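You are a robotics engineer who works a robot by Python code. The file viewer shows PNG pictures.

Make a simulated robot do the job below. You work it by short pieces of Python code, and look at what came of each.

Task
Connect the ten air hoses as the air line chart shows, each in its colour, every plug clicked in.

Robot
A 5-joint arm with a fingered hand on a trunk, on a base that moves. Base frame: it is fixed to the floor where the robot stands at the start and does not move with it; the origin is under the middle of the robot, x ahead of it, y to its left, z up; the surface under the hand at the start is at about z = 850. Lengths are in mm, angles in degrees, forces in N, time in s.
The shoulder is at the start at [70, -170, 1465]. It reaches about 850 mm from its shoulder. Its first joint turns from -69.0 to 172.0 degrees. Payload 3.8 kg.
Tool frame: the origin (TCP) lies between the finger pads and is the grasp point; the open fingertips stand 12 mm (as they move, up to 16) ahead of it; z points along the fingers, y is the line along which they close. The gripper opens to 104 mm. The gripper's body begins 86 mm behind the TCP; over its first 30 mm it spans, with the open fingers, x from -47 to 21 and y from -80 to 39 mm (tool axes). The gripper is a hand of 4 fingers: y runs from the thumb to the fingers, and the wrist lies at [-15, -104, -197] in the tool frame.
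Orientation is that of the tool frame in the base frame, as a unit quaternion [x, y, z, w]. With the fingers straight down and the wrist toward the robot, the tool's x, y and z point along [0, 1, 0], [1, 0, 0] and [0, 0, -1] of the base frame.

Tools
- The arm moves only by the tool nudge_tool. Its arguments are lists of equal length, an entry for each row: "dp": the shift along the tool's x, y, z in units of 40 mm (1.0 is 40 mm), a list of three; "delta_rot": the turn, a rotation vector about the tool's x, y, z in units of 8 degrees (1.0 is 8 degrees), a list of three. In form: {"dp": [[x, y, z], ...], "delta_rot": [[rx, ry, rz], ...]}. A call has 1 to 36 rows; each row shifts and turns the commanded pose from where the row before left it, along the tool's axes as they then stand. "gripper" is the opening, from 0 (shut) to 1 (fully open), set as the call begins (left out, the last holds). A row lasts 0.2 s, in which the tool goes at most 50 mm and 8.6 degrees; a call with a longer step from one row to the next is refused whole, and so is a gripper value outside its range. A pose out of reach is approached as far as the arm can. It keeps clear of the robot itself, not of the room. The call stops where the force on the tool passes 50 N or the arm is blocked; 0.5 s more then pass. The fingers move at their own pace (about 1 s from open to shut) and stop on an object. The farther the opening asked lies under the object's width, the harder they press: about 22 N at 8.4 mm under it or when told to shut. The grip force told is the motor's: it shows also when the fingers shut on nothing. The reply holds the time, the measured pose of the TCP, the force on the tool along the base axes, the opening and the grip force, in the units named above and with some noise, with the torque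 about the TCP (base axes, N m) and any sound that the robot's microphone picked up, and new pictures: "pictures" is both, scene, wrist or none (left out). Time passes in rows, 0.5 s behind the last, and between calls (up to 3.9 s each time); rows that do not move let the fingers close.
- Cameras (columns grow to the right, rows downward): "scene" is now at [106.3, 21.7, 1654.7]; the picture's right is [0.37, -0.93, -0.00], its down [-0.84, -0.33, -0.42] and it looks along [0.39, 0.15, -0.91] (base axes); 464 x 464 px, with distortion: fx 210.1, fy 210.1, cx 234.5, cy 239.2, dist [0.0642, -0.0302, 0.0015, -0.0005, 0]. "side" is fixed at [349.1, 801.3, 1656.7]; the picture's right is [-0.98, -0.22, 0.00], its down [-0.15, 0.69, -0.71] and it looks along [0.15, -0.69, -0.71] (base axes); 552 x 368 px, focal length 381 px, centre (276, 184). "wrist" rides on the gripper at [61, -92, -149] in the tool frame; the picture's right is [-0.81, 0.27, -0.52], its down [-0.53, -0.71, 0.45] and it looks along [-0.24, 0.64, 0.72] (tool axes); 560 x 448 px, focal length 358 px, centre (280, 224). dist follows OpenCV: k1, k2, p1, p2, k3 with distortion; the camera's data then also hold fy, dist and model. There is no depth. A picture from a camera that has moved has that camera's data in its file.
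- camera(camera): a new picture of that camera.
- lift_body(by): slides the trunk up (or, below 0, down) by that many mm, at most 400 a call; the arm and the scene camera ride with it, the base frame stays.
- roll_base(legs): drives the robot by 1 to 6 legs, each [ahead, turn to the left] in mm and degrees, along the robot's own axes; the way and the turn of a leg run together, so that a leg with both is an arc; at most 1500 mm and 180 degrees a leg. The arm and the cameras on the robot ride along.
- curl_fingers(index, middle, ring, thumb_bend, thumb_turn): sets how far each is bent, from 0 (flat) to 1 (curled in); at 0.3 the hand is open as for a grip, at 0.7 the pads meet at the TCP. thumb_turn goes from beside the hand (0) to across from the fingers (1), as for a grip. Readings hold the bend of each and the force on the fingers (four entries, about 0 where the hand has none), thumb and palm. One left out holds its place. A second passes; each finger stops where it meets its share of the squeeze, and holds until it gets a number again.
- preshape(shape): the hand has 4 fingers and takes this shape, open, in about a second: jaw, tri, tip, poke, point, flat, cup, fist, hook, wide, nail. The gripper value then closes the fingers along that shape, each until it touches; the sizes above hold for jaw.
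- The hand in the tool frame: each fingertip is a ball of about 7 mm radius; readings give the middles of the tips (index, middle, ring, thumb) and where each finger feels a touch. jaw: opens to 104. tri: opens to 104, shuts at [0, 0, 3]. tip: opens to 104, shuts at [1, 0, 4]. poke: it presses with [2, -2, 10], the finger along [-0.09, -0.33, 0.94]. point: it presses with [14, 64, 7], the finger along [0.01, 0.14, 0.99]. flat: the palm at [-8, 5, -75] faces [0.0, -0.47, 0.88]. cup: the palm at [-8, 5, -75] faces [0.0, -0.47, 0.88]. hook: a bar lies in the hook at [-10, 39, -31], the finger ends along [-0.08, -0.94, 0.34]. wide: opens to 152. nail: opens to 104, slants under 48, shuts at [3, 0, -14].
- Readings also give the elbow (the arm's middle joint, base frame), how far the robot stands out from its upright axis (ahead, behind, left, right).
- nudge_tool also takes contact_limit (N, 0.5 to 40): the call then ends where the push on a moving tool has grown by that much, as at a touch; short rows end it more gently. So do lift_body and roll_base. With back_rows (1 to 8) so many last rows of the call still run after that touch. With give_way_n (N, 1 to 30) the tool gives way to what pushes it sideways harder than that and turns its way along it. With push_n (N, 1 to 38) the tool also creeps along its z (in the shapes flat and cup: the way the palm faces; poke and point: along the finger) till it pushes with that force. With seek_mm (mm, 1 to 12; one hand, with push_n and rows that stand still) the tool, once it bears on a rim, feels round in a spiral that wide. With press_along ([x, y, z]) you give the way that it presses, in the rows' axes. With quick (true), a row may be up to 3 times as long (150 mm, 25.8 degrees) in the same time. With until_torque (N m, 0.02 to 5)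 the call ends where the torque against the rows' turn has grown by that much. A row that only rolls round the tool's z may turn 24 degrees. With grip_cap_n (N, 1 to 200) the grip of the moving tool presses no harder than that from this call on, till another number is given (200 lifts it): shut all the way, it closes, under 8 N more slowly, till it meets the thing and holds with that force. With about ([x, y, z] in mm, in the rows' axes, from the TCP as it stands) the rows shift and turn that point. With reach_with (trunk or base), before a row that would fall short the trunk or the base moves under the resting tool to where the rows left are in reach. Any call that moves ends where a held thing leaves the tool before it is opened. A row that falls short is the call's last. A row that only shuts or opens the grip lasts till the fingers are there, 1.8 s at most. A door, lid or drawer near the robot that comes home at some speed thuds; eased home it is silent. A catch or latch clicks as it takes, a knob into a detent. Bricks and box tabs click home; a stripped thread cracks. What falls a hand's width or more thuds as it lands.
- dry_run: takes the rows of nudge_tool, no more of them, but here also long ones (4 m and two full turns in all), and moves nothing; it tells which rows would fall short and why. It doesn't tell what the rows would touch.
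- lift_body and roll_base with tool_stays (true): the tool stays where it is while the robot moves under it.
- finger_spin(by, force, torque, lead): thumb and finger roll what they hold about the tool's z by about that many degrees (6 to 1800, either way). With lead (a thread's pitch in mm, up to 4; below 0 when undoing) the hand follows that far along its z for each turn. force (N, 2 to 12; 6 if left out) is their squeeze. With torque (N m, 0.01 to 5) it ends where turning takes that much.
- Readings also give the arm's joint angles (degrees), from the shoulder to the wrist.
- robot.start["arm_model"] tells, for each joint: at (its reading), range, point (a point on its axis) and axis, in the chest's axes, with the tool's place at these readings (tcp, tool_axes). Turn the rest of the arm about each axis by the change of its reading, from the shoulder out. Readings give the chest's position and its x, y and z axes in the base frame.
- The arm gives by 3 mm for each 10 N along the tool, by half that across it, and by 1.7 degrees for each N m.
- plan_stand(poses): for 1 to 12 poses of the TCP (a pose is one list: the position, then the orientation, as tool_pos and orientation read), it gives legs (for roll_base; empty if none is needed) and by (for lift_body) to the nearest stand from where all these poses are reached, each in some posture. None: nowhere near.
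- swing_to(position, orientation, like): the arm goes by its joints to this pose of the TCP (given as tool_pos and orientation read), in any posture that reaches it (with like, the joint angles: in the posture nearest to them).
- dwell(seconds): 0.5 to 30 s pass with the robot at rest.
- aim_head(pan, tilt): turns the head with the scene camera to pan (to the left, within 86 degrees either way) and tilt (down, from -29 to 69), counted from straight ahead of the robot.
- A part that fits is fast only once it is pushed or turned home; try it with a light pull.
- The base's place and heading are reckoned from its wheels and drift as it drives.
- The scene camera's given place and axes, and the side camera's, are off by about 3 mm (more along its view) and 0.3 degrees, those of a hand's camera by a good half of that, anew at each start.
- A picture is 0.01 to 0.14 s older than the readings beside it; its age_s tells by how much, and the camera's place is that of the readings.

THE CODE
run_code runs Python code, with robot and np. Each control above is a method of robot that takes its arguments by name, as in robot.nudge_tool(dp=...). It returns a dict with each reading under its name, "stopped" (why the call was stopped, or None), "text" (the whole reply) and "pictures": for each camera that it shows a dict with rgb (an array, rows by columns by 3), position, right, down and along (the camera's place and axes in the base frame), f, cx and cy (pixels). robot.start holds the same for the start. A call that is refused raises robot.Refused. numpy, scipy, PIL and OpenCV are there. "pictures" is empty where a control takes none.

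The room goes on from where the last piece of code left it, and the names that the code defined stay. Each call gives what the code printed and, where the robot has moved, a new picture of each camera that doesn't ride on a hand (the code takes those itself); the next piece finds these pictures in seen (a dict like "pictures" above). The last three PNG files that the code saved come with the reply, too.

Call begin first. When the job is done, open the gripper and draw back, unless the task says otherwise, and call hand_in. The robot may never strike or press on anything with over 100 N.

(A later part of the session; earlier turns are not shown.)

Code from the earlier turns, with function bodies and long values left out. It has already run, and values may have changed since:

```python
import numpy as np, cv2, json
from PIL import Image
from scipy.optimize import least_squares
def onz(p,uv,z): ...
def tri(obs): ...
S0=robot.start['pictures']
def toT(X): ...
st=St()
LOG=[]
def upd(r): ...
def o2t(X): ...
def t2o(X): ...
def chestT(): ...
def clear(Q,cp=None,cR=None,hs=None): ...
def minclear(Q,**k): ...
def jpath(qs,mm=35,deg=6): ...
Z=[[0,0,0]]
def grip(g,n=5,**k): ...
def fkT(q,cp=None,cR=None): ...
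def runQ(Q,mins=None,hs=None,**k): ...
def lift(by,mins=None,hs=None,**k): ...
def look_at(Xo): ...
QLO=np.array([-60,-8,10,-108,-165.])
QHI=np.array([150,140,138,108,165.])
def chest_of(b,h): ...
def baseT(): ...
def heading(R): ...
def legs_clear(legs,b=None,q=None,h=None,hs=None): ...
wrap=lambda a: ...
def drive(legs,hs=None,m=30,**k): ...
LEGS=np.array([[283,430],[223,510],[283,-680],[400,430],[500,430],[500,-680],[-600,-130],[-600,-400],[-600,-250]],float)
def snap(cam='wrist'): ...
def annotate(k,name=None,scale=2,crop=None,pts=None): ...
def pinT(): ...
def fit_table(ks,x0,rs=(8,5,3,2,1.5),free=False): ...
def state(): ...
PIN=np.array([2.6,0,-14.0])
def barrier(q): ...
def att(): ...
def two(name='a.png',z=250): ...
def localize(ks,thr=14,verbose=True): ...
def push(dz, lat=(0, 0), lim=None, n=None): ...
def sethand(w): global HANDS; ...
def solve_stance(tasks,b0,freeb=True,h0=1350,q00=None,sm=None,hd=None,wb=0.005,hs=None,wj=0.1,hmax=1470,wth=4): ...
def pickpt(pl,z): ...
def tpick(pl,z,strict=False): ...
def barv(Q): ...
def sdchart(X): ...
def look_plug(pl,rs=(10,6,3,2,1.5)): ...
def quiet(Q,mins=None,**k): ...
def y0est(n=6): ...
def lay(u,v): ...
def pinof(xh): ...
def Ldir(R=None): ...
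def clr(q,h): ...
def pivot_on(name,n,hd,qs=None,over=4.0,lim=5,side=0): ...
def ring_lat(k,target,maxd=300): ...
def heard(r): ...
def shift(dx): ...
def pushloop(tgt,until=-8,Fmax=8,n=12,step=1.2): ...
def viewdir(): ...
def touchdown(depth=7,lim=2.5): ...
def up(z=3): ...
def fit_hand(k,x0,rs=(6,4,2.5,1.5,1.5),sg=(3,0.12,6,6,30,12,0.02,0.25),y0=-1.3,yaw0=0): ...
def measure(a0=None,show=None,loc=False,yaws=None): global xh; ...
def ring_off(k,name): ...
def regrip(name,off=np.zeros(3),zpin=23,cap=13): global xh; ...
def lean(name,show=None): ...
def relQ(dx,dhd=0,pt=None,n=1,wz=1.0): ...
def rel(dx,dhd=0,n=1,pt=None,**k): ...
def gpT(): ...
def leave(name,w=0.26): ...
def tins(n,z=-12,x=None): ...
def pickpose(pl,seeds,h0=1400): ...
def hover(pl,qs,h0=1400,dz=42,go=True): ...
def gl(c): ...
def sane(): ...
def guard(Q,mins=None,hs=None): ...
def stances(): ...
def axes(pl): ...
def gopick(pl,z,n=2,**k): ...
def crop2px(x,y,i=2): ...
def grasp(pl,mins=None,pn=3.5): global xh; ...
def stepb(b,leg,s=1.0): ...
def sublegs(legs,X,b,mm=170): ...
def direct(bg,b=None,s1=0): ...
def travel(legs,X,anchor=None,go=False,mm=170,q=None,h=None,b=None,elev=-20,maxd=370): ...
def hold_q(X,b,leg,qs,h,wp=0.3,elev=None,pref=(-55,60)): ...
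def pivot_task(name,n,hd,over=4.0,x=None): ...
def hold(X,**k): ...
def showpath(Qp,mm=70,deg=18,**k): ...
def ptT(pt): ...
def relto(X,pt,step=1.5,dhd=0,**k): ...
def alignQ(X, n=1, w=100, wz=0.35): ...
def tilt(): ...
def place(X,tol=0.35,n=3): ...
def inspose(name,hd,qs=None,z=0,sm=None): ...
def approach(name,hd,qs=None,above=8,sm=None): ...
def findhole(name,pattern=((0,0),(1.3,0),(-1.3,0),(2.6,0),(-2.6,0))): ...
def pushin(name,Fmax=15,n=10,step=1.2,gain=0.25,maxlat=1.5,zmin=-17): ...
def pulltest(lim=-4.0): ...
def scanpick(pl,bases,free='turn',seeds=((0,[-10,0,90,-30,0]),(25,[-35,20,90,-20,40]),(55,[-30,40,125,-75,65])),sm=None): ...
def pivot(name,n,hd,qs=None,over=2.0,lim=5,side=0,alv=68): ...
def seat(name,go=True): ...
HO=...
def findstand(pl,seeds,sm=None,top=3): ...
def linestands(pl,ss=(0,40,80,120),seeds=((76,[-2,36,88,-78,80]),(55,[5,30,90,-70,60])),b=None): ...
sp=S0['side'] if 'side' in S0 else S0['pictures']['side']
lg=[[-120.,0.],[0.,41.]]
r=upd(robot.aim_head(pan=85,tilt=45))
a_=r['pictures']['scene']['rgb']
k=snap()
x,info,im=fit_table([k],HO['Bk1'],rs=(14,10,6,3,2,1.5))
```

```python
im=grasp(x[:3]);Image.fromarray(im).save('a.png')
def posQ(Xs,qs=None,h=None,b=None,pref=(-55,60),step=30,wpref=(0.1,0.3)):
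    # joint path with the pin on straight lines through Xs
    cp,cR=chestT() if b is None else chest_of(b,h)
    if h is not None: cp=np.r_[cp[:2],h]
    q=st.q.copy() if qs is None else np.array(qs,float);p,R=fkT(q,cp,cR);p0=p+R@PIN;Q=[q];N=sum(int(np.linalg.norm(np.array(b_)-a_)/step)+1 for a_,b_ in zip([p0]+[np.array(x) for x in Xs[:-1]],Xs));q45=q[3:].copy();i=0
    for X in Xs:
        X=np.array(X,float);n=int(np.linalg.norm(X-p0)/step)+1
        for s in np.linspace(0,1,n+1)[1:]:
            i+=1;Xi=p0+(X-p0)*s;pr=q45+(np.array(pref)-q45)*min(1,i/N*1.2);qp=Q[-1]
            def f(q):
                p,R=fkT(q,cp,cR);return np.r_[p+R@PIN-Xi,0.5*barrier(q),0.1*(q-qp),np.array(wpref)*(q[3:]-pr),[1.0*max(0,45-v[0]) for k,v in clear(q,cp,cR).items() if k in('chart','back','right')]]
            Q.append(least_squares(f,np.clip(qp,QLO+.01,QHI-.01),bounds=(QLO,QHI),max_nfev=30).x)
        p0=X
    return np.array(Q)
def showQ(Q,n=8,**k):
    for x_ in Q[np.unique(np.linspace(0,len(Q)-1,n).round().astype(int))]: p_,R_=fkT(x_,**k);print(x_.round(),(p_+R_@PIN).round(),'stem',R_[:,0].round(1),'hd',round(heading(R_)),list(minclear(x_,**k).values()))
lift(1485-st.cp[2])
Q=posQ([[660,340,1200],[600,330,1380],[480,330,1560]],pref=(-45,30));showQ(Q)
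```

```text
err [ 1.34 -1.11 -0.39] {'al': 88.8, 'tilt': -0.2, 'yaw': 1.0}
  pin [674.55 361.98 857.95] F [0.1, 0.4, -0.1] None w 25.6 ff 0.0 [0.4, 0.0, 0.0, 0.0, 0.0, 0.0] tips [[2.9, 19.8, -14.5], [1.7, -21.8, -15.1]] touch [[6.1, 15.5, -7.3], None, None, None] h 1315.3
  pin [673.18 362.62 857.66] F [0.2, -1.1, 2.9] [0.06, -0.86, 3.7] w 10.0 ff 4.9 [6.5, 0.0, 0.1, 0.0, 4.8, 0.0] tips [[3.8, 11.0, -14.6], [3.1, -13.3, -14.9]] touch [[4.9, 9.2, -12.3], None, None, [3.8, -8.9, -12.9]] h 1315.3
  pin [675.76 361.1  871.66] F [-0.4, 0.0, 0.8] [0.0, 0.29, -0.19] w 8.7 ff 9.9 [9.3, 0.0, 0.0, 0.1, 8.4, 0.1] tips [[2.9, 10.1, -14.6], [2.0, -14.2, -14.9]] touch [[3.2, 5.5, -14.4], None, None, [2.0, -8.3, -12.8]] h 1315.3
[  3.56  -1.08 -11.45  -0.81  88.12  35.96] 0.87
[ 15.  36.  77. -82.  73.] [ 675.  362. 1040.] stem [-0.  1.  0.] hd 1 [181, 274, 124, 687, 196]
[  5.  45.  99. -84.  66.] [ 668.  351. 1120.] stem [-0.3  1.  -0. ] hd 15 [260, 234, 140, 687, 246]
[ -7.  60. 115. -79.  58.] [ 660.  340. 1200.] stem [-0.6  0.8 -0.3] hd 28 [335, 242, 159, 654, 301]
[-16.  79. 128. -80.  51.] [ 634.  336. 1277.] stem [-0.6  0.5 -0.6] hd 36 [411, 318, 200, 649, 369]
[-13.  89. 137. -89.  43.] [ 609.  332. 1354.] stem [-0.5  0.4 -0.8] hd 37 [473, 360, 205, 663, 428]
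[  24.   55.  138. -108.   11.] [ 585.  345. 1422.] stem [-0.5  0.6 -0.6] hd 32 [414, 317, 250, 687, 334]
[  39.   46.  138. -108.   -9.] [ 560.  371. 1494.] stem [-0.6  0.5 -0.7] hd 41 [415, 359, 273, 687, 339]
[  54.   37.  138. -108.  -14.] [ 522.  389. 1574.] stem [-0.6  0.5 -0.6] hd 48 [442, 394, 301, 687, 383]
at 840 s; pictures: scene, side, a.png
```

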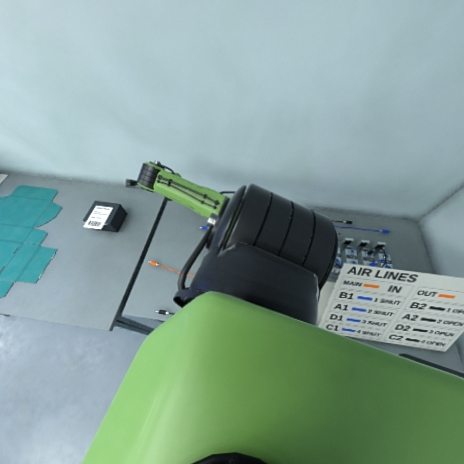

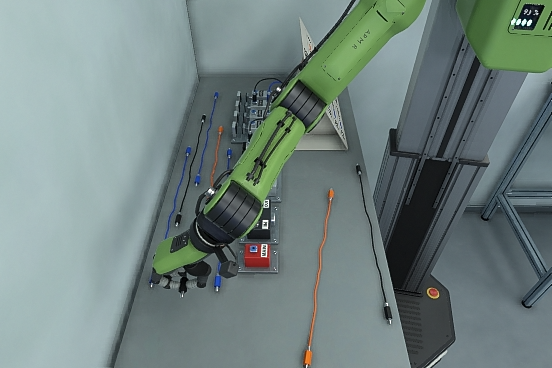

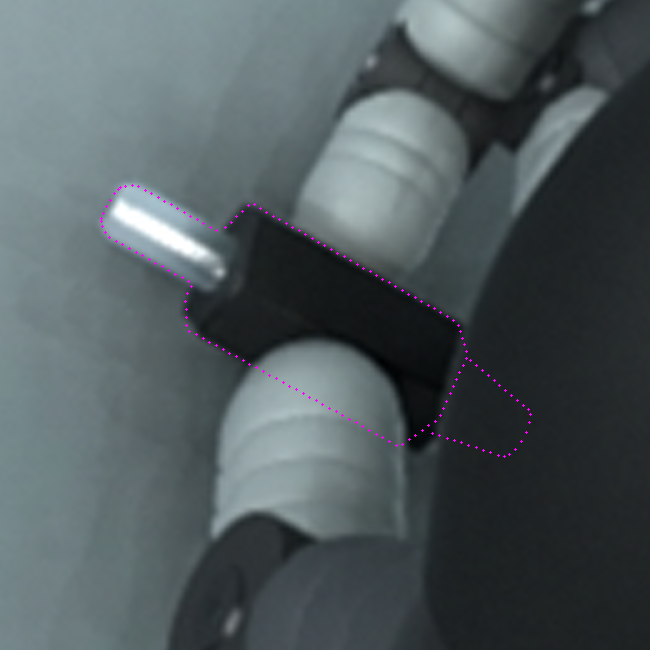

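```python
QH=np.array([35,5,125,-50,60.])
Q=posQ([[690,440,1180],[670,520,1390]],pref=(-50,60));showQ(Q);showpath([Q[-1],QH],150,30)
runQ(jpath(list(Q),22,5),mins={'back':50});upd(robot.dwell(seconds=1));two('a.png',250);state()
```

```text
[ 15.  36.  77. -82.  73.] [ 675.  362. 1040.] stem [-0.  1.  0.] hd 1 [181, 274, 124, 687, 196]
[ 15.  38.  83. -81.  71.] [ 680.  388. 1087.] stem [-0.1  1.   0.1] hd 12 [228, 274, 122, 687, 249]
[ 15.  41.  89. -75.  69.] [ 685.  414. 1133.] stem [-0.3  1.   0.2] hd 23 [273, 272, 120, 687, 260]
[ 15.  43.  92. -69.  66.] [ 690.  440. 1180.] stem [-0.4  0.9  0.2] hd 31 [317, 276, 120, 687, 272]
[ 15.  46.  96. -64.  64.] [ 685.  460. 1232.] stem [-0.5  0.8  0.2] hd 38 [359, 278, 126, 687, 281]
[ 17.  48.  99. -58.  62.] [ 680.  480. 1285.] stem [-0.6  0.7  0.2] hd 44 [371, 287, 132, 687, 292]
[ 20.  49.  99. -52.  60.] [ 675.  500. 1337.] stem [-0.7  0.7  0.2] hd 49 [380, 300, 137, 687, 301]
[ 26.  48.  99. -49.  60.] [ 670.  520. 1390.] stem [-0.7  0.6  0.3] hd 51 [386, 318, 142, 687, 308]
[ 26.  48.  99. -49.  60.] [ 670.  520. 1390.] 51 [386, 318, 142, 687, 308]
[ 27.  41. 103. -50.  60.] [ 607.  546. 1399.] 57 [364, 323, 199, 687, 289]
[ 29.  34. 107. -50.  60.] [ 545.  564. 1417.] 63 [345, 333, 253, 687, 280]
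[ 30.  26. 112. -50.  60.] [ 486.  573. 1443.] 68 [331, 346, 304, 687, 282]
[ 32.  19. 116. -50.  60.] [ 431.  573. 1475.] 72 [322, 361, 353, 687, 294]
[ 33.  12. 121. -50.  60.] [ 382.  565. 1511.] 76 [318, 373, 396, 687, 306]
[ 35.   5. 125. -50.  60.] [ 339.  548. 1550.] 79 [318, 386, 435, 687, 325]
  pin [ 672.58  520.38 1391.22] F [0.2, 0.3, 0.4] None w 7.3 ff 10.4 [8.3, 0.0, 0.0, 0.0, 8.4, 0.0] tips [[3.2, 10.0, -14.0], [0.2, -12.3, -14.6]] touch [[3.0, 4.9, -13.5], None, None, [2.1, -8.2, -14.1]] h 1483.5
at 850 s; pictures: scene, side, a.png
```

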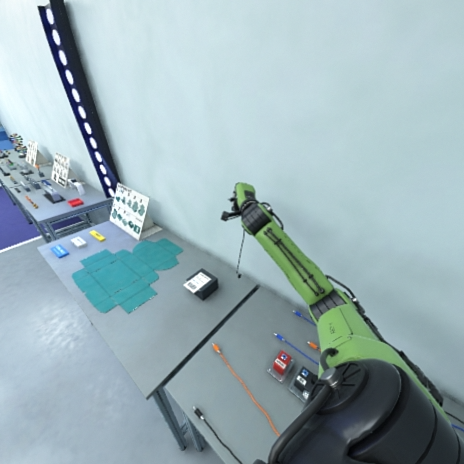

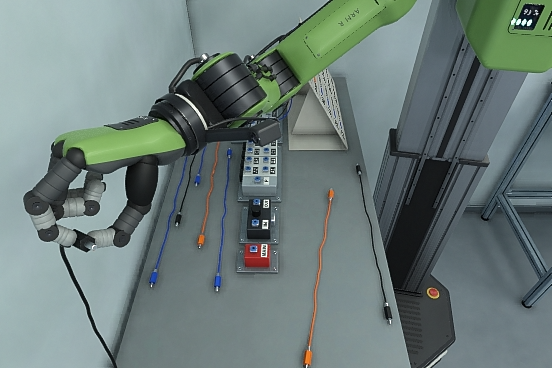

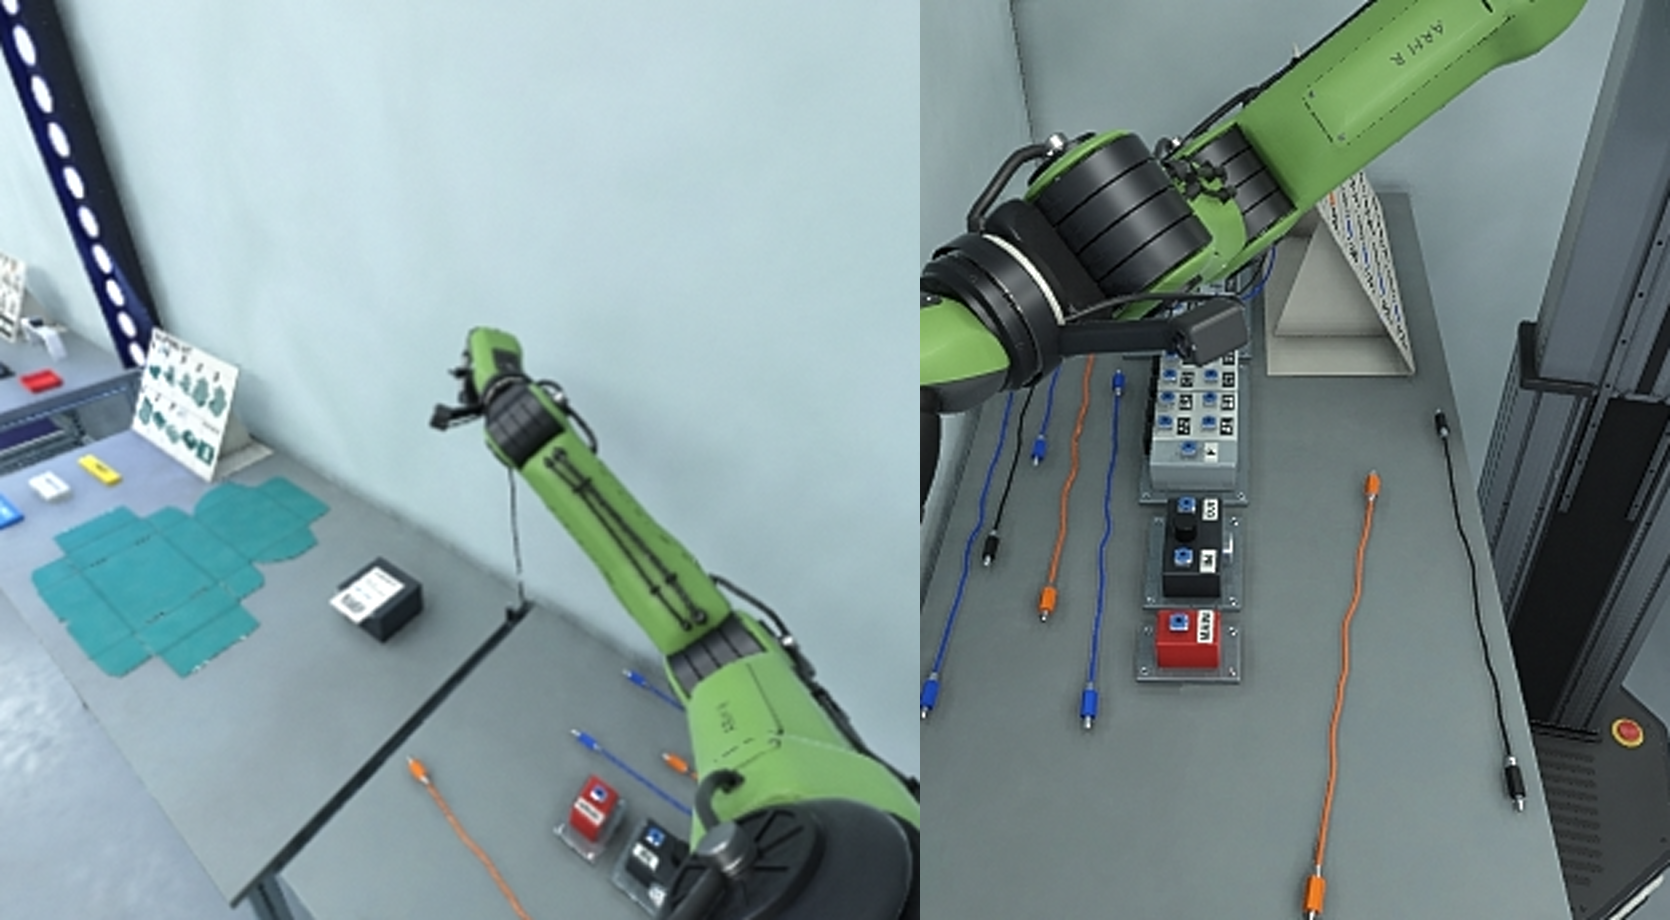

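```python
QH=np.array([52,5,122,-55,60.]);showpath([st.q,QH],150,30)
bL=np.array([-215,158,44.]);bV=np.array([-115,254.5,44.])
lg=direct(bL);print(lg,legs_clear(lg,q=QH))
lg2=[[0,-90.],[-330.,0]];b_=stepb(stepb(baseT(),lg2[0]),lg2[1]);lg2+=direct(bL,b=b_);print(lg2,legs_clear(lg2,q=QH))
Q=posQ([[438,175,1400],[438,175,1350],[435,165,1315],[433,100,1270],[438,30,1190]],qs=QH,h=1485,b=bL,pref=(-55,60));cp,cR=chest_of(bL,1485);showQ(Q,12,cp=cp,cR=cR)
```

```text
[ 26.  48.  98. -49.  60.] [ 673.  520. 1391.] 51 [387, 319, 140, 686, 309]
[ 30.  41. 102. -50.  60.] [ 614.  549. 1423.] 56 [372, 334, 193, 686, 298]
[ 35.  34. 106. -51.  60.] [ 555.  569. 1465.] 61 [363, 354, 245, 686, 301]
[ 39.  26. 110. -52.  60.] [ 497.  579. 1514.] 66 [361, 372, 295, 686, 317]
[ 43.  19. 114. -53.  60.] [ 441.  576. 1568.] 70 [366, 390, 344, 686, 334]
[ 48.  12. 118. -54.  60.] [ 388.  561. 1624.] 74 [377, 401, 391, 686, 359]
[ 52.   5. 122. -55.  60.] [ 340.  535. 1679.] 78 [394, 407, 434, 686, 393]
[[0.0, 68.01783651233558], [338.1959821323491, 0.0], [0.0, -103.58918802710843]] {'table': 393.7373089404434, 'chart': 409.94596322878544, 'back': 432.9978137705444, 'right': 690.4696216938336, 'blocks': 393.183869033564, 'base': -89.32467746705419}
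[[0, -90.0], [-330.0, 0], [0.0, 82.622618723296], [127.64951412695284, 0.0], [0.0, -28.19397023806883]] {'table': 393.7373089404434, 'chart': 117.53459150108341, 'back': 137.25511667016497, 'right': 366.2435744904176, 'blocks': 310.0814672339461, 'base': 28.930599855662592}
[ 52.   5. 122. -55.  60.] [ 332.  457. 1680.] stem [-0.7  0.1  0.7] hd 42 [399, 530, 479, 759, 472]
[ 44.  15. 127. -52.  60.] [ 347.  417. 1640.] stem [-0.7  0.3  0.6] hd 40 [366, 456, 468, 759, 436]
[ 27.  45. 130. -35.  60.] [ 370.  356. 1580.] stem [-0.8  0.6  0.2] hd 48 [380, 306, 456, 691, 429]
[ 14.  78. 132. -33.  60.] [ 385.  316. 1540.] stem [-0.7  0.6 -0.3] hd 52 [520, 330, 454, 561, 528]
[  4.  96. 137. -53.  60.] [ 401.  276. 1500.] stem [-0.5  0.7 -0.6] hd 39 [588, 412, 441, 545, 586]
[ -3.  98. 138. -66.  60.] [ 421.  238. 1460.] stem [-0.4  0.7 -0.6] hd 27 [558, 420, 419, 550, 541]
[-11.  96. 137. -81.  59.] [ 439.  175. 1400.] stem [-0.2  0.7 -0.7] hd 10 [513, 401, 396, 550, 473]
[-17.  95. 135. -76.  60.] [ 439.  175. 1350.] stem [-0.3  0.7 -0.7] hd 12 [481, 392, 396, 550, 429]
[-22.  94. 134. -75.  60.] [ 435.  165. 1315.] stem [-0.3  0.6 -0.7] hd 11 [449, 388, 397, 551, 398]
[-27.  94. 132. -83.  59.] [ 434.  122. 1285.] stem [-0.3  0.6 -0.7] hd 1 [421, 366, 392, 550, 366]
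[-35.  92. 127. -84.  60.] [ 436.   65. 1230.] stem [-0.2  0.6 -0.8] hd -8 [369, 297, 385, 547, 312]
[-41.  92. 121. -80.  60.] [ 438.   30. 1190.] stem [-0.3  0.5 -0.8] hd -12 [331, 253, 380, 546, 273]
at 850 s; pictures: none, as the robot has not moved
```

```python
def posQ(Xs,qs=None,h=None,b=None,pref=(-55,60),step=30,wpref=(0.1,0.3),elev=None,pref2=None):
    cp,cR=chestT() if b is None else chest_of(b,h)
    if h is not None: cp=np.r_[cp[:2],h]
    q=st.q.copy() if qs is None else np.array(qs,float);p,R=fkT(q,cp,cR);p0=p+R@PIN;Q=[q];N=sum(int(np.linalg.norm(np.array(b_)-a_)/step)+1 for a_,b_ in zip([p0]+[np.array(x) for x in Xs[:-1]],Xs));q45=q[3:].copy();i=0;s0=R[2,0]
    for X in Xs:
        X=np.array(X,float);n=int(np.linalg.norm(X-p0)/step)+1
        for s in np.linspace(0,1,n+1)[1:]:
            i+=1;Xi=p0+(X-p0)*s;fr=min(1,i/N*1.2);pr=q45+(np.array(pref)-q45)*fr;qp=Q[-1]
            def f(q):
                p,R=fkT(q,cp,cR);return np.r_[p+R@PIN-Xi,0.5*barrier(q),0.1*(q-qp),np.array(wpref)*(q[3:]-pr),0 if elev is None else 25*(R[2,0]-(s0+(np.sin(np.radians(elev))-s0)*min(1,fr*2))),[1.0*max(0,45-v[0]) for k,v in clear(q,cp,cR).items() if k in('chart','back','right')]]
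            Q.append(least_squares(f,np.clip(qp,QLO+.01,QHI-.01),bounds=(QLO,QHI),max_nfev=30).x)
        p0=X
    return np.array(Q)
def reverse_to(bg):
    b=baseT();d=b[:2]-np.array(bg[:2]);a=np.degrees(np.arctan2(d[1],d[0]));return [[0.,float(wrap(a-b[2]))],[-float(np.linalg.norm(d)),0.],[0.,float(wrap(bg[2]-a))]]
runQ(jpath([st.q,QH],25,5));lg=reverse_to(bL);print(lg,legs_clear(lg));drive(lg);state()
Q=posQ([[438,200,1420],[438,175,1350]],pref=(-70,20),wpref=(0.1,0.02),elev=0);showQ(Q,6)
Q2=posQ([[435,165,1315],[433,100,1270],[438,30,1190]],qs=Q[-1],pref=(-60,20),wpref=(0.1,0.02),elev=0);showQ(Q2,5)
```

```text
[[0.0, -111.98216348766442], [-338.1959821323491, 0.0], [0.0, 76.41081197289157]] {'table': 395.863007832065, 'chart': 119.37577105292092, 'back': 137.94974249946938, 'right': 198.57735020306404, 'blocks': 311.8650022335419, 'base': 62.436110060566136}
t 869.6 stop None | T [ 345.79  461.29 1678.53] q [ 52.3   5.1 122.2 -55.7  60. ] h 1483.8 F [0.7, -0.2, 0.4] w 7.6 ff 10.2 
   base [-202.94  155.41   43.87]
  pin [ 338.73  449.12 1680.22] F [0.7, -0.2, 0.4] None w 7.6 ff 10.2 [8.1, 0.0, 0.0, 0.0, 8.3, 0.0] tips [[4.1, 8.3, -13.7], [4.0, -13.6, -15.5]] touch [[2.6, 5.3, -12.5], None, None, [3.3, -8.3, -14.1]] h 1483.8
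[ 52.   5. 122. -56.  60.] [ 339.  449. 1680.] stem [-0.7  0.1  0.7] hd 42 [398, 522, 473, 754, 468]
[ 40.  22. 129. -47.  48.] [ 362.  392. 1620.] stem [-0.8  0.5  0.4] hd 40 [355, 406, 462, 754, 416]
[ 23.  54. 131. -36.  60.] [ 385.  334. 1560.] stem [-0.8  0.6  0.1] hd 48 [406, 283, 445, 640, 446]
[  4.  88. 138. -62.  87.] [ 416.  258. 1480.] stem [-0.5  0.9 -0. ] hd 29 [570, 366, 417, 539, 562]
[ -4.  88. 137. -79.  89.] [ 439.  200. 1420.] stem [-0.2  1.  -0. ] hd 12 [542, 361, 392, 538, 494]
[ -9.  81. 136. -83.  88.] [ 439.  175. 1350.] stem [-0.1  1.  -0. ] hd 6 [476, 333, 385, 536, 428]
[ -9.  81. 136. -83.  88.] [ 439.  175. 1350.] stem [-0.1  1.  -0. ] hd 6 [476, 333, 385, 536, 428]
[-12.  78. 135. -83.  88.] [ 435.  165. 1315.] stem [-0.1  1.  -0. ] hd 4 [443, 322, 385, 534, 397]
[-14.  75. 133. -93.  90.] [ 434.  122. 1285.] stem [ 0.1  1.  -0. ] hd -8 [415, 314, 384, 532, 364]
[-27.  81. 128. -93. 108.] [ 436.   65. 1230.] stem [ 0.3  1.  -0. ] hd -17 [361, 293, 381, 523, 311]
[-33.  80. 123. -90. 114.] [ 438.   30. 1190.] stem [ 0.4  0.9 -0. ] hd -22 [322, 244, 378, 518, 275]
at 870 s; pictures: scene, side
```

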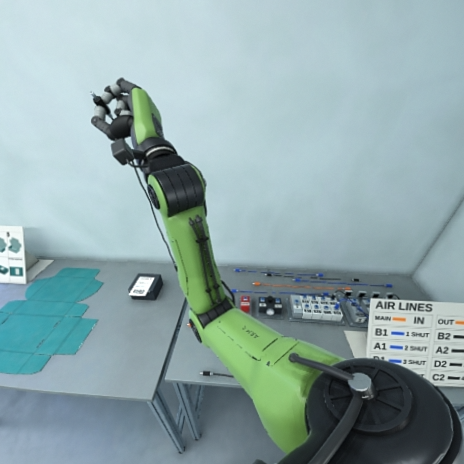

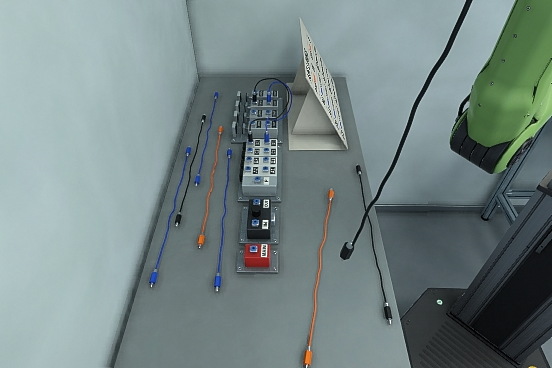

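```python
def layhose(u,v):
    Q=posQ([[u,v+25,1420],[u,v,1355]],pref=(-70,60),wpref=(0.1,0.02),elev=0);runQ(jpath(list(Q),20,5));upd(robot.dwell(seconds=2.0))
    Q=posQ([[u-3,v-10,1315],[u-5,v-75,1270],[u,v-145,1190]],pref=(-70,60),wpref=(0.1,0.02),elev=-20,step=15);runQ(jpath(list(Q),14,4));print(st.q,att())
layhose(440,185);two('a.png',250);state()
```

```text
[-31.1  80.7 122.9 -86.   88.7] {'pin': [439.0, 40.2, 1190.8], 'elev': -45, 'azim': 66, 'hd': -17}
  pin [ 439.12   40.22 1190.08] F [0.2, 0.6, 0.3] None w 7.4 ff 10.3 [9.1, 0.0, 0.1, 0.1, 9.8, 0.0] tips [[4.3, 9.3, -14.6], [3.2, -14.3, -14.6]] touch [[2.5, 4.8, -12.9], None, None, [2.4, -8.1, -13.0]] h 1483.1
at 890 s; pictures: scene, side, a.png
```

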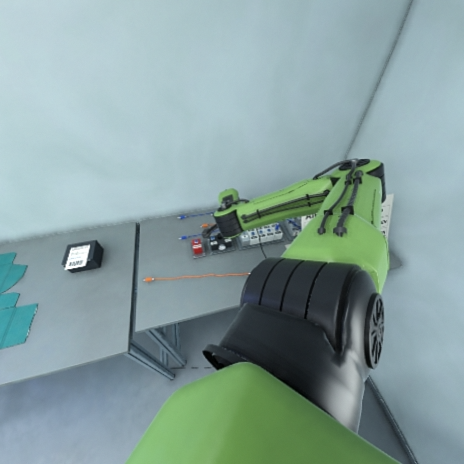

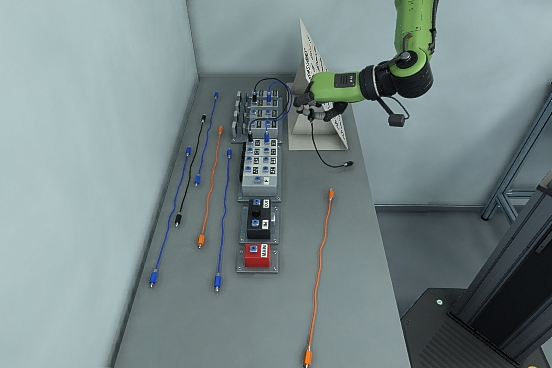

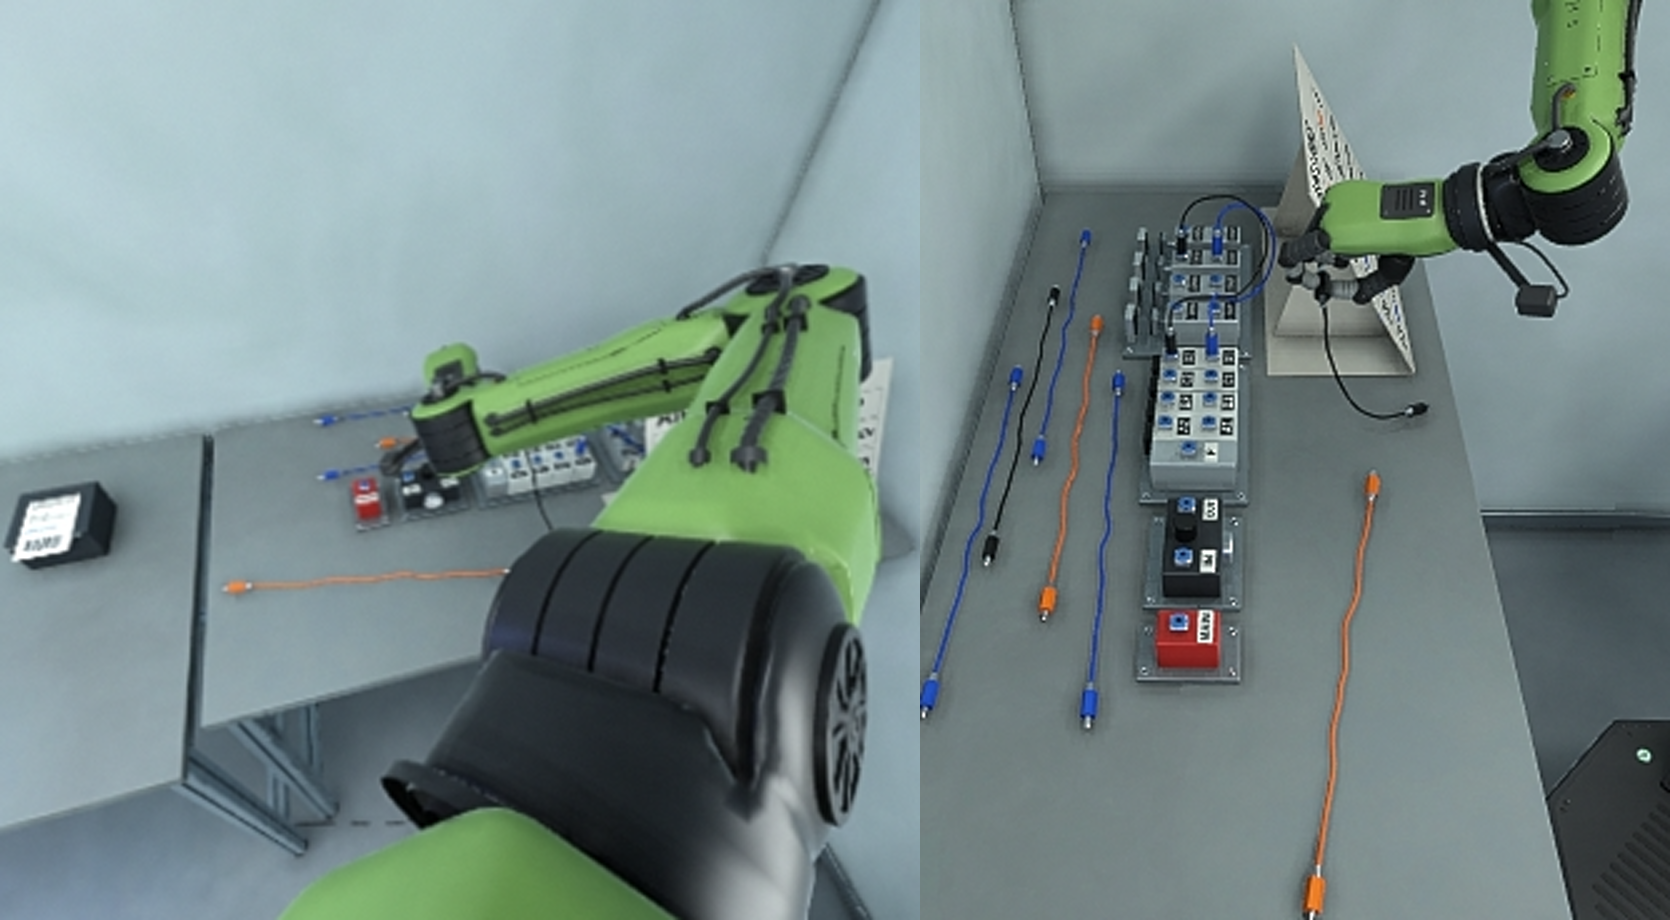

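```python
Q=posQ([[440,80,1330],[440,200,1420],[440,400,1420]],pref=(-60,90),wpref=(0.1,0.02),elev=20);showQ(Q,6)
runQ(jpath(list(Q),20,5));upd(robot.dwell(seconds=2.5));pb,sb=two('a.png',330);print(att())
Image.fromarray(cv2.resize(sb['rgb'],None,fx=2,fy=2,interpolation=cv2.INTER_CUBIC)).save('b.png')
```

```text
[-31.  80. 123. -86.  88.] [ 439.   40. 1190.] stem [ 0.1  0.9 -0.3] hd -17 [324, 270, 372, 518, 276]
[ -24.   88.  133. -102.  109.] [ 441.   73. 1301.] stem [ 0.3  0.9 -0. ] hd -19 [428, 340, 382, 534, 373]
[ -15.   88.  137. -100.  117.] [ 441.  121. 1360.] stem [0.2 0.9 0.3] hd -10 [485, 359, 387, 536, 429]
[ -6.  90. 137. -80. 113.] [ 441.  200. 1420.] stem [-0.1  0.9  0.3] hd 10 [544, 370, 387, 538, 496]
[ -1.  80. 125. -38. 101.] [ 440.  285. 1420.] stem [-0.6  0.7  0.4] hd 41 [520, 328, 378, 541, 501]
[ 25.  24. 118. -50.  42.] [ 440.  400. 1420.] stem [-0.6  0.7  0.4] hd 35 [316, 370, 384, 753, 406]
{'pin': [440.4, 400.4, 1420.1], 'elev': 5, 'azim': 104, 'hd': 35}
at 904 s; pictures: scene, side, a.png, b.png
```

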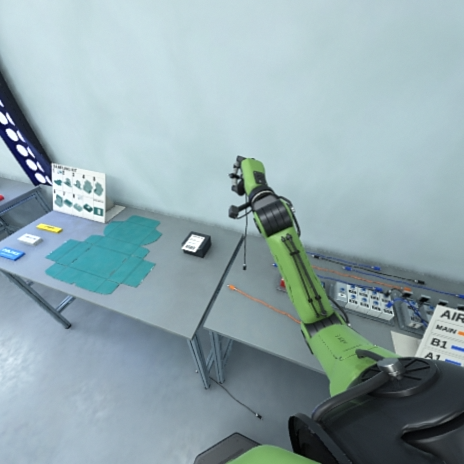

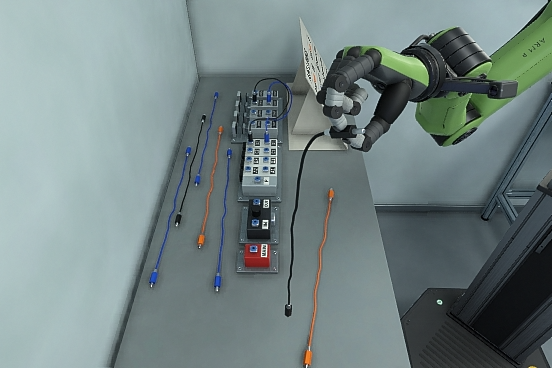

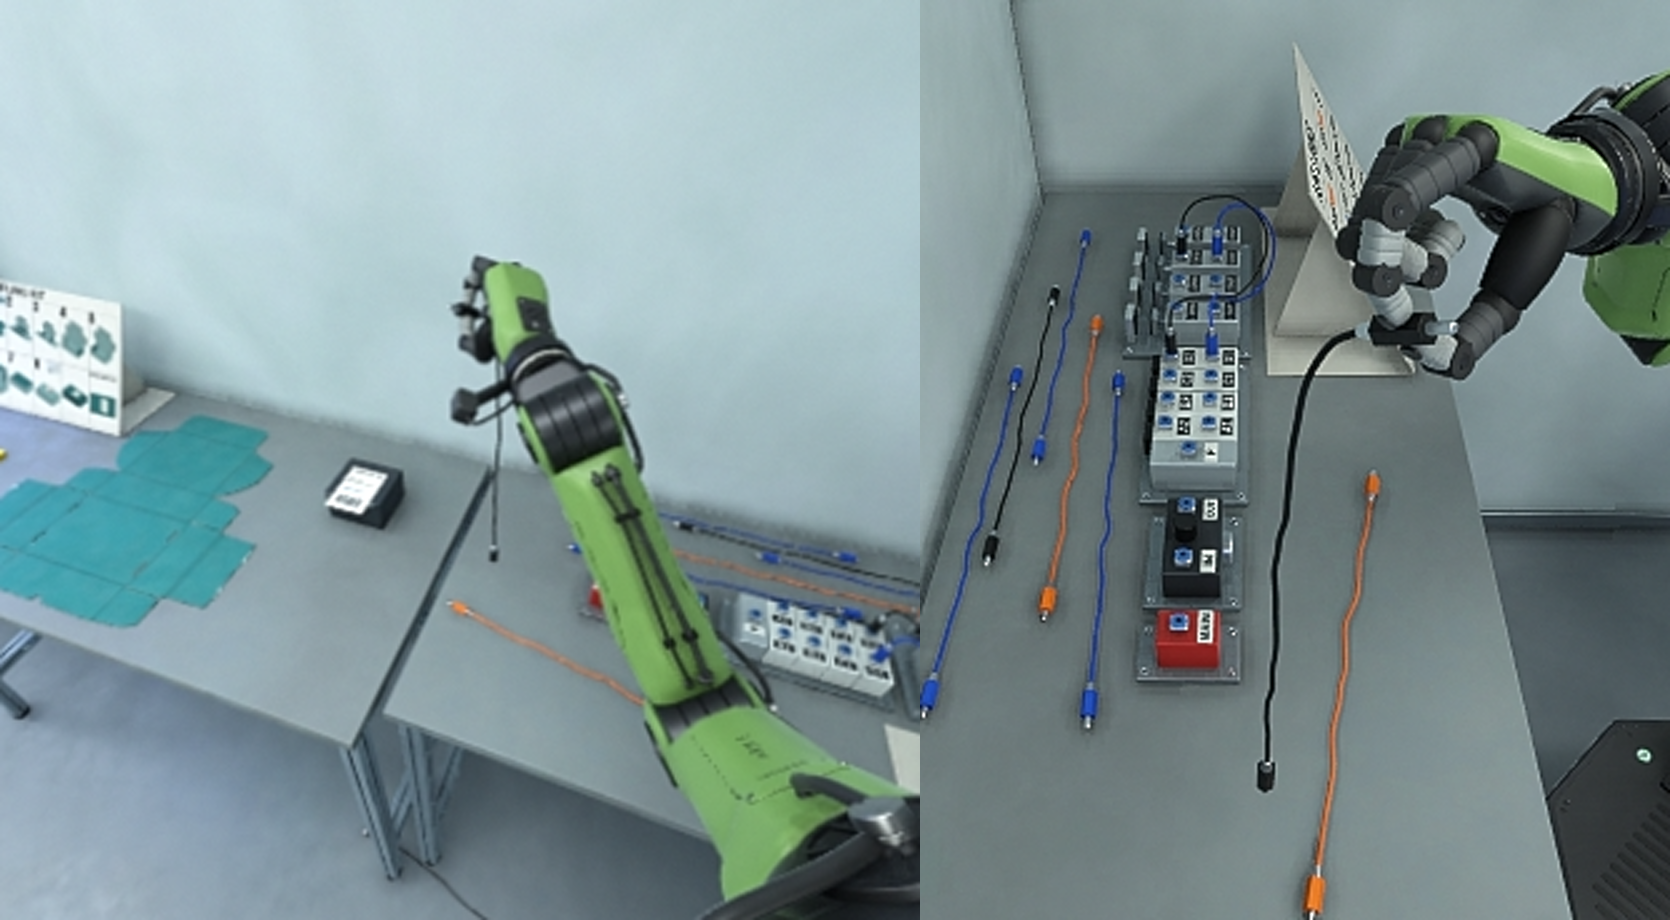

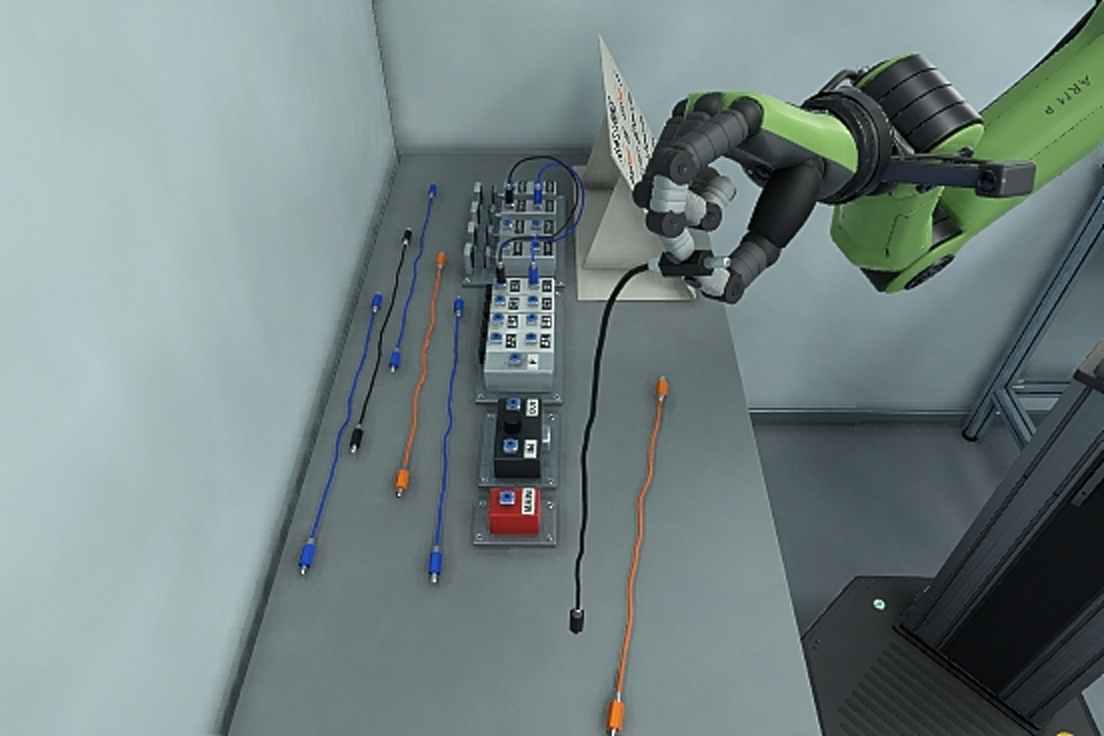

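```python
print([(l['time_s'],l['heard']) for l in LOG if l.get('heard')])
r=upd(robot.aim_head(pan=10,tilt=68));pf=dict(r['pictures']['scene']);pf.update(epoch=st.epoch,cam='scene')
Image.fromarray(cv2.resize(pf['rgb'],None,fx=2.5,fy=2.5,interpolation=cv2.INTER_CUBIC)).save('a.png')
for uv in((218,383),(258,416)): print(o2t(onz(pb,uv,5)))
print(baseT())
for z in(20,100,300):
    print(z,robot.plan_stand(poses=[[*t2o([100,450,z]).tolist(),0.7071,0.7071,0,0]])['text'])
```

```text
[(323.8, 'snap'), (495.1, 'snap'), (657.2, 'snap'), (790.0, 'snap'), (890.4, 'thud, thud')]
[258.59 454.98   5.03]
[184.12 158.71   5.03]
[-202.94  155.41   43.77]
20 legs: [[0.0, 66.8], [571.2, 0.0], [0.0, -81.8]]
by: -800.0
100 legs: [[0.0, -76.0], [-309.2, 0.0], [0.0, 106.0]]
by: -800.0
300 legs: None
by: None
at 905 s; pictures: scene, side, a.png
```

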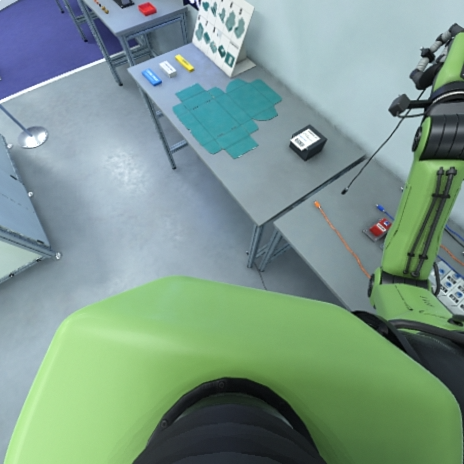

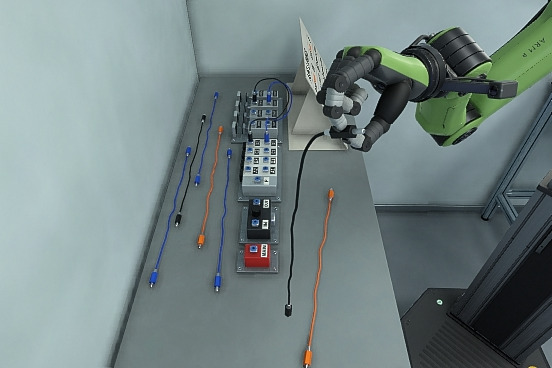

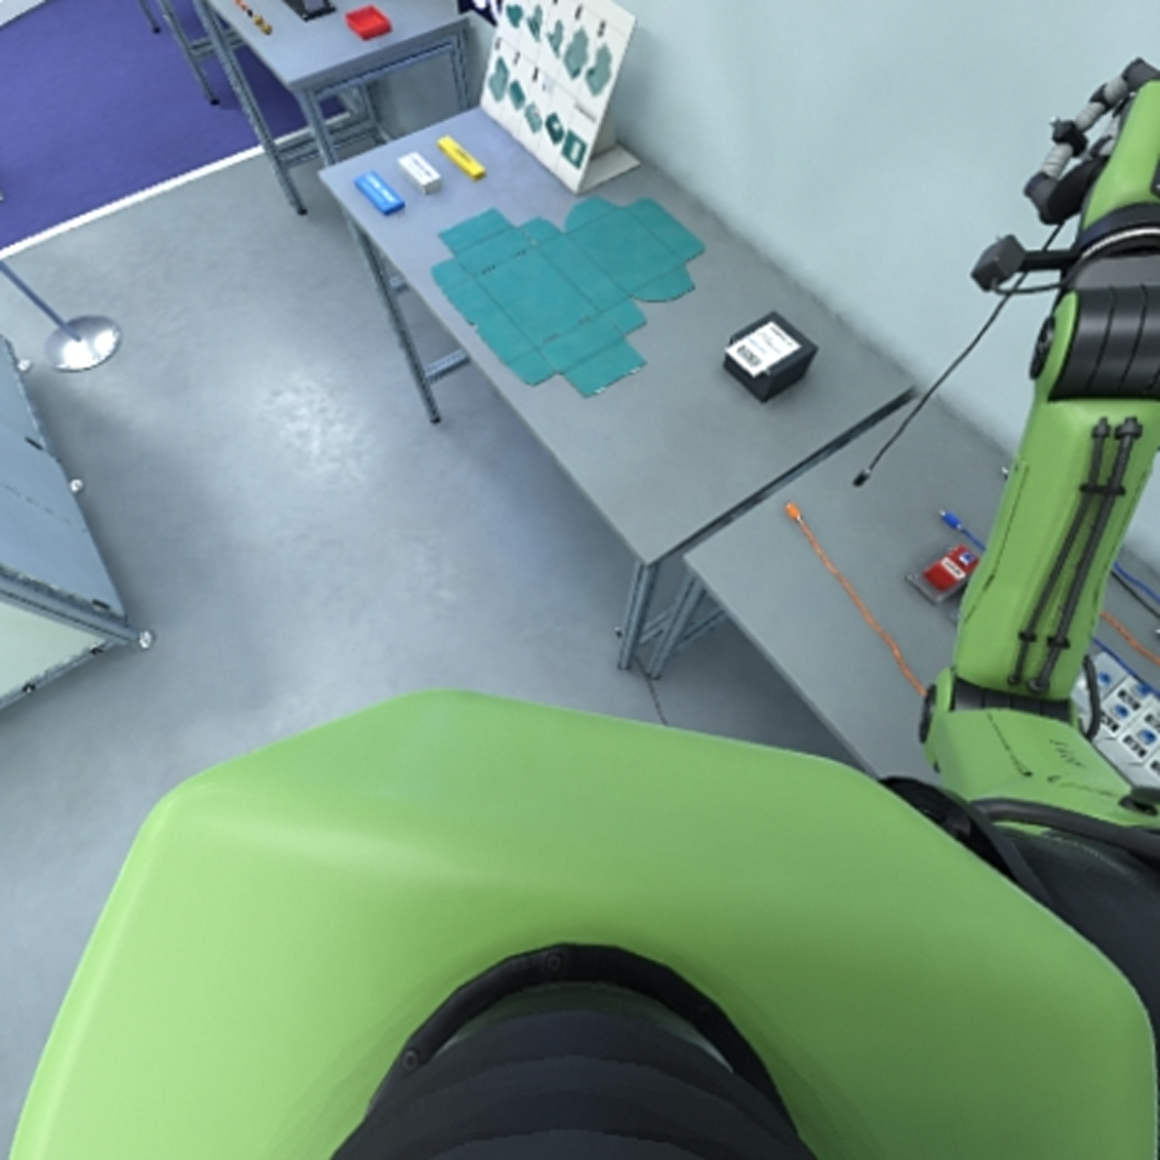

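```python
X_=tri([(pb,(60+493/920*344,60+553/920*344)),(sb,(576.5/2,621/2))]);print(X_ if not isinstance(X_,tuple) else X_, o2t(X_[0] if isinstance(X_,tuple) else X_),pinT())
print({k:v for k,v in st.r.items() if 'stand' in k or 'extent' in k or 'out' in k});print(st.r['text'][-900:])
Q=posQ([[430,385,1350],[432,290,1320],[436,150,1255],[440,20,1185]],pref=(-65,70),wpref=(0.1,0.02),elev=0,step=15);showQ(Q,10)
```

```text
(array([406.86, 457.72, 978.1 ]), [8.3, 8.3]) [485.55 377.77 978.12] [ 440.44  400.48 1420.09]
{'stands out': [659.0, 272.0, 309.0, 375.0]}
time_s: 905.5
tool_pos: [367.1, 481.5, 1412.1]
orientation: [0.388, 0.766, 0.512, 0.029]
force: [0.4, 0.7, -0.8]
ft_torque: [0.02, -0.01, 0.0]
width: 7.5
finger_force: 9.6
shape: nail
bend: [0.75, 1.0, 1.0, 0.5, 1.0]
finger forces: [8.8, 0.0, 0.0, 0.0, 9.6, 0.1]
fingertips: [[4.6, 9.2, -13.8], [-8.0, -1.8, -58.2], [-25.3, -3.7, -65.7], [3.2, -14.3, -14.6]]
touch: [[3.1, 5.3, -12.9], -, -, [3.4, -8.2, -13.1]]
joint angles: [25.2, 24.0, 0.0, 118.2, 0.0, -49.0, 42.6]
elbow: [152.3, 116.6, 1213.3]
trunk travel left (down, up): [-936.0, 4.0]
robot x, y, heading: [-229.4, 113.3, 54.3]
stands out: [659.0, 272.0, 309.0, 375.0]
chest position: [-231.9, 111.5, 1483.4]
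chest axes: [[0.5844, 0.8115, -0.0001], [-0.8115, 0.5844, 0.0002], [0.0002, 0.0, 1.0]]
head pan, tilt: [10.0, 68.0]
[ 25.  24. 118. -49.  43.] [ 440.  400. 1420.] stem [-0.6  0.7  0.4] hd 35 [316, 369, 383, 753, 406]
[ 19.  25. 120. -51.  38.] [ 432.  388. 1364.] stem [-0.6  0.8  0.3] hd 35 [307, 359, 391, 751, 411]
[ 15.  30. 122. -54.  39.] [ 431.  358. 1341.] stem [-0.5  0.8  0.2] hd 33 [311, 333, 394, 712, 414]
[  7.  43. 126. -56.  47.] [ 432.  304. 1324.] stem [-0.5  0.9  0.1] hd 30 [344, 291, 394, 635, 414]
[ -4.  61. 128. -55.  63.] [ 433.  252. 1302.] stem [-0.5  0.9 -0. ] hd 28 [418, 284, 391, 559, 395]
[-13.  74. 129. -61.  79.] [ 434.  214. 1284.] stem [-0.4  0.9 -0. ] hd 22 [413, 310, 388, 533, 379]
[-21.  81. 130. -72.  94.] [ 436.  163. 1261.] stem [-0.2  1.  -0. ] hd 9 [392, 333, 381, 527, 348]
[-25.  81. 129. -82. 102.] [ 437.  111. 1234.] stem [ 0.1  1.  -0. ] hd -4 [366, 331, 378, 524, 316]
[-29.  81. 126. -87. 108.] [ 439.   72. 1213.] stem [ 0.2  1.  -0. ] hd -13 [345, 291, 377, 521, 295]
[-36.  83. 122. -90. 118.] [ 440.   20. 1185.] stem [ 0.4  0.9 -0. ] hd -23 [317, 233, 376, 518, 271]
at 905 s; pictures: none, as the robot has not moved
```

```python
_upd0=upd
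def upd(r):
    r=_upd0(r)
    if r.get('heard') and 'snap' not in r['heard']: print('!!! HEARD',r['heard'],r.get('time_s'))
    return r
def side(name=None,sc=2,crop=(140,60,420,368)):
    sb=robot.camera(camera='side')['pictures']['side'];im=cv2.resize(sb['rgb'][crop[1]:crop[3],crop[0]:crop[2]],None,fx=sc,fy=sc,interpolation=cv2.INTER_CUBIC)
    if name: Image.fromarray(im).save(name)
    return im
Q=posQ([[425,400,1335]],pref=(-50,40),wpref=(0.1,0.02),elev=15,step=15);runQ(jpath(list(Q),12,4));upd(robot.dwell(seconds=2));i1=side()
Q=posQ([[425,340,1305],[428,240,1278]],pref=(-58,65),wpref=(0.1,0.02),elev=10,step=12);runQ(jpath(list(Q),12,4));i2=side()
Image.fromarray(np.hstack([i1,i2])).save('a.png');print(st.q,att())
```

```text
[ -8.5  63.1 128.3 -57.5  77.2] {'pin': [426.3, 239.8, 1277.5], 'elev': -13, 'azim': 96, 'hd': 26}
at 915 s; pictures: scene, side, a.png
```

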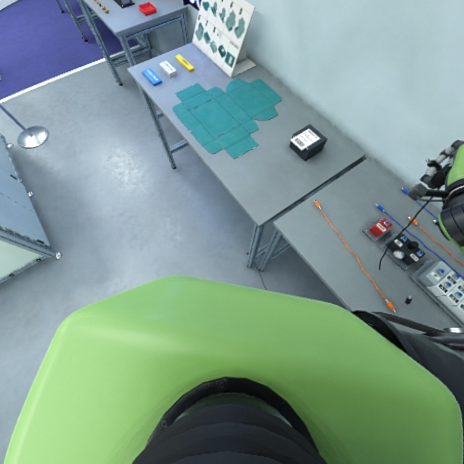

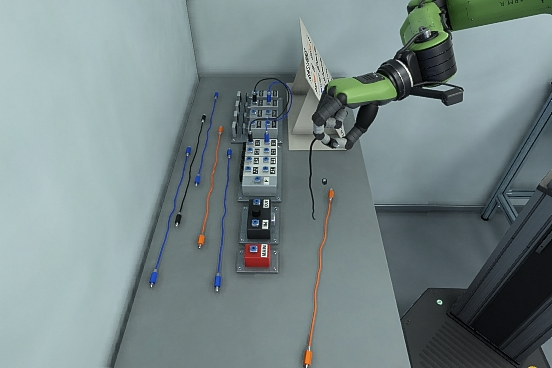

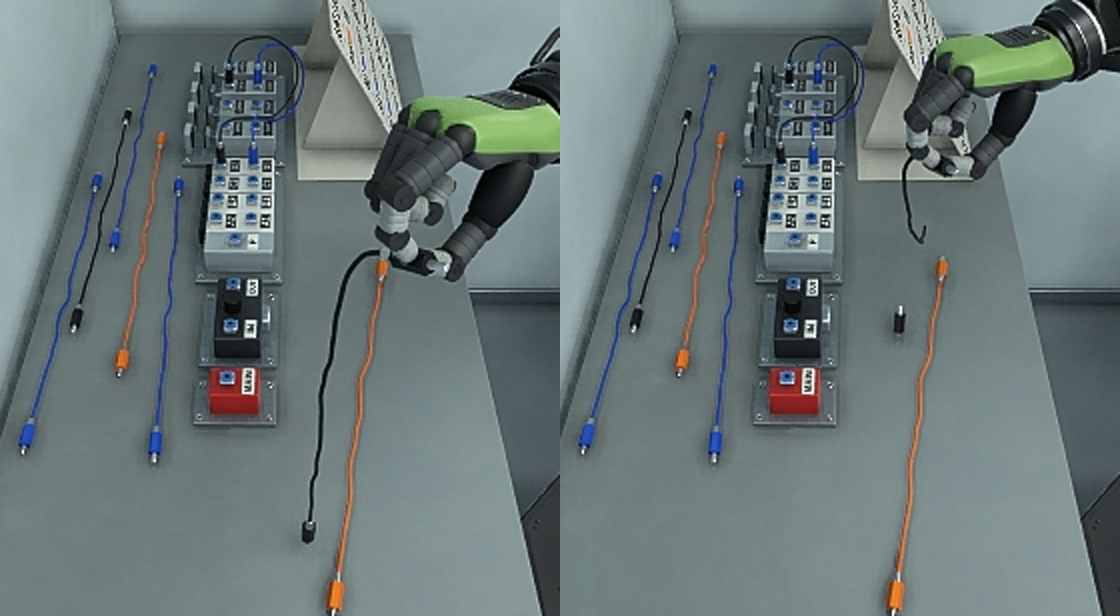

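```python
ims=[]
for i in range(3):
    r=upd(robot.nudge_tool(dp=Z,delta_rot=Z));ims.append(side(sc=3,crop=(240,90,400,330)));print(r['time_s'],r['force'],r['finger forces'])
k=snap();annotate(k,'b.png',1.5)
Image.fromarray(np.hstack(ims)).save('a.png')
```

```text
917.0 [0.0, 0.6, 0.3] [8.9, 0.1, 0.1, 0.0, 10.1, 0.0]
917.4 [0.5, 0.6, -0.9] [8.5, 0.0, 0.0, 0.0, 9.5, 0.0]
918.0 [0.6, 1.0, -0.3] [7.8, 0.0, 0.1, 0.1, 9.1, 0.2]
at 919 s; pictures: scene, side, b.png, a.png
```

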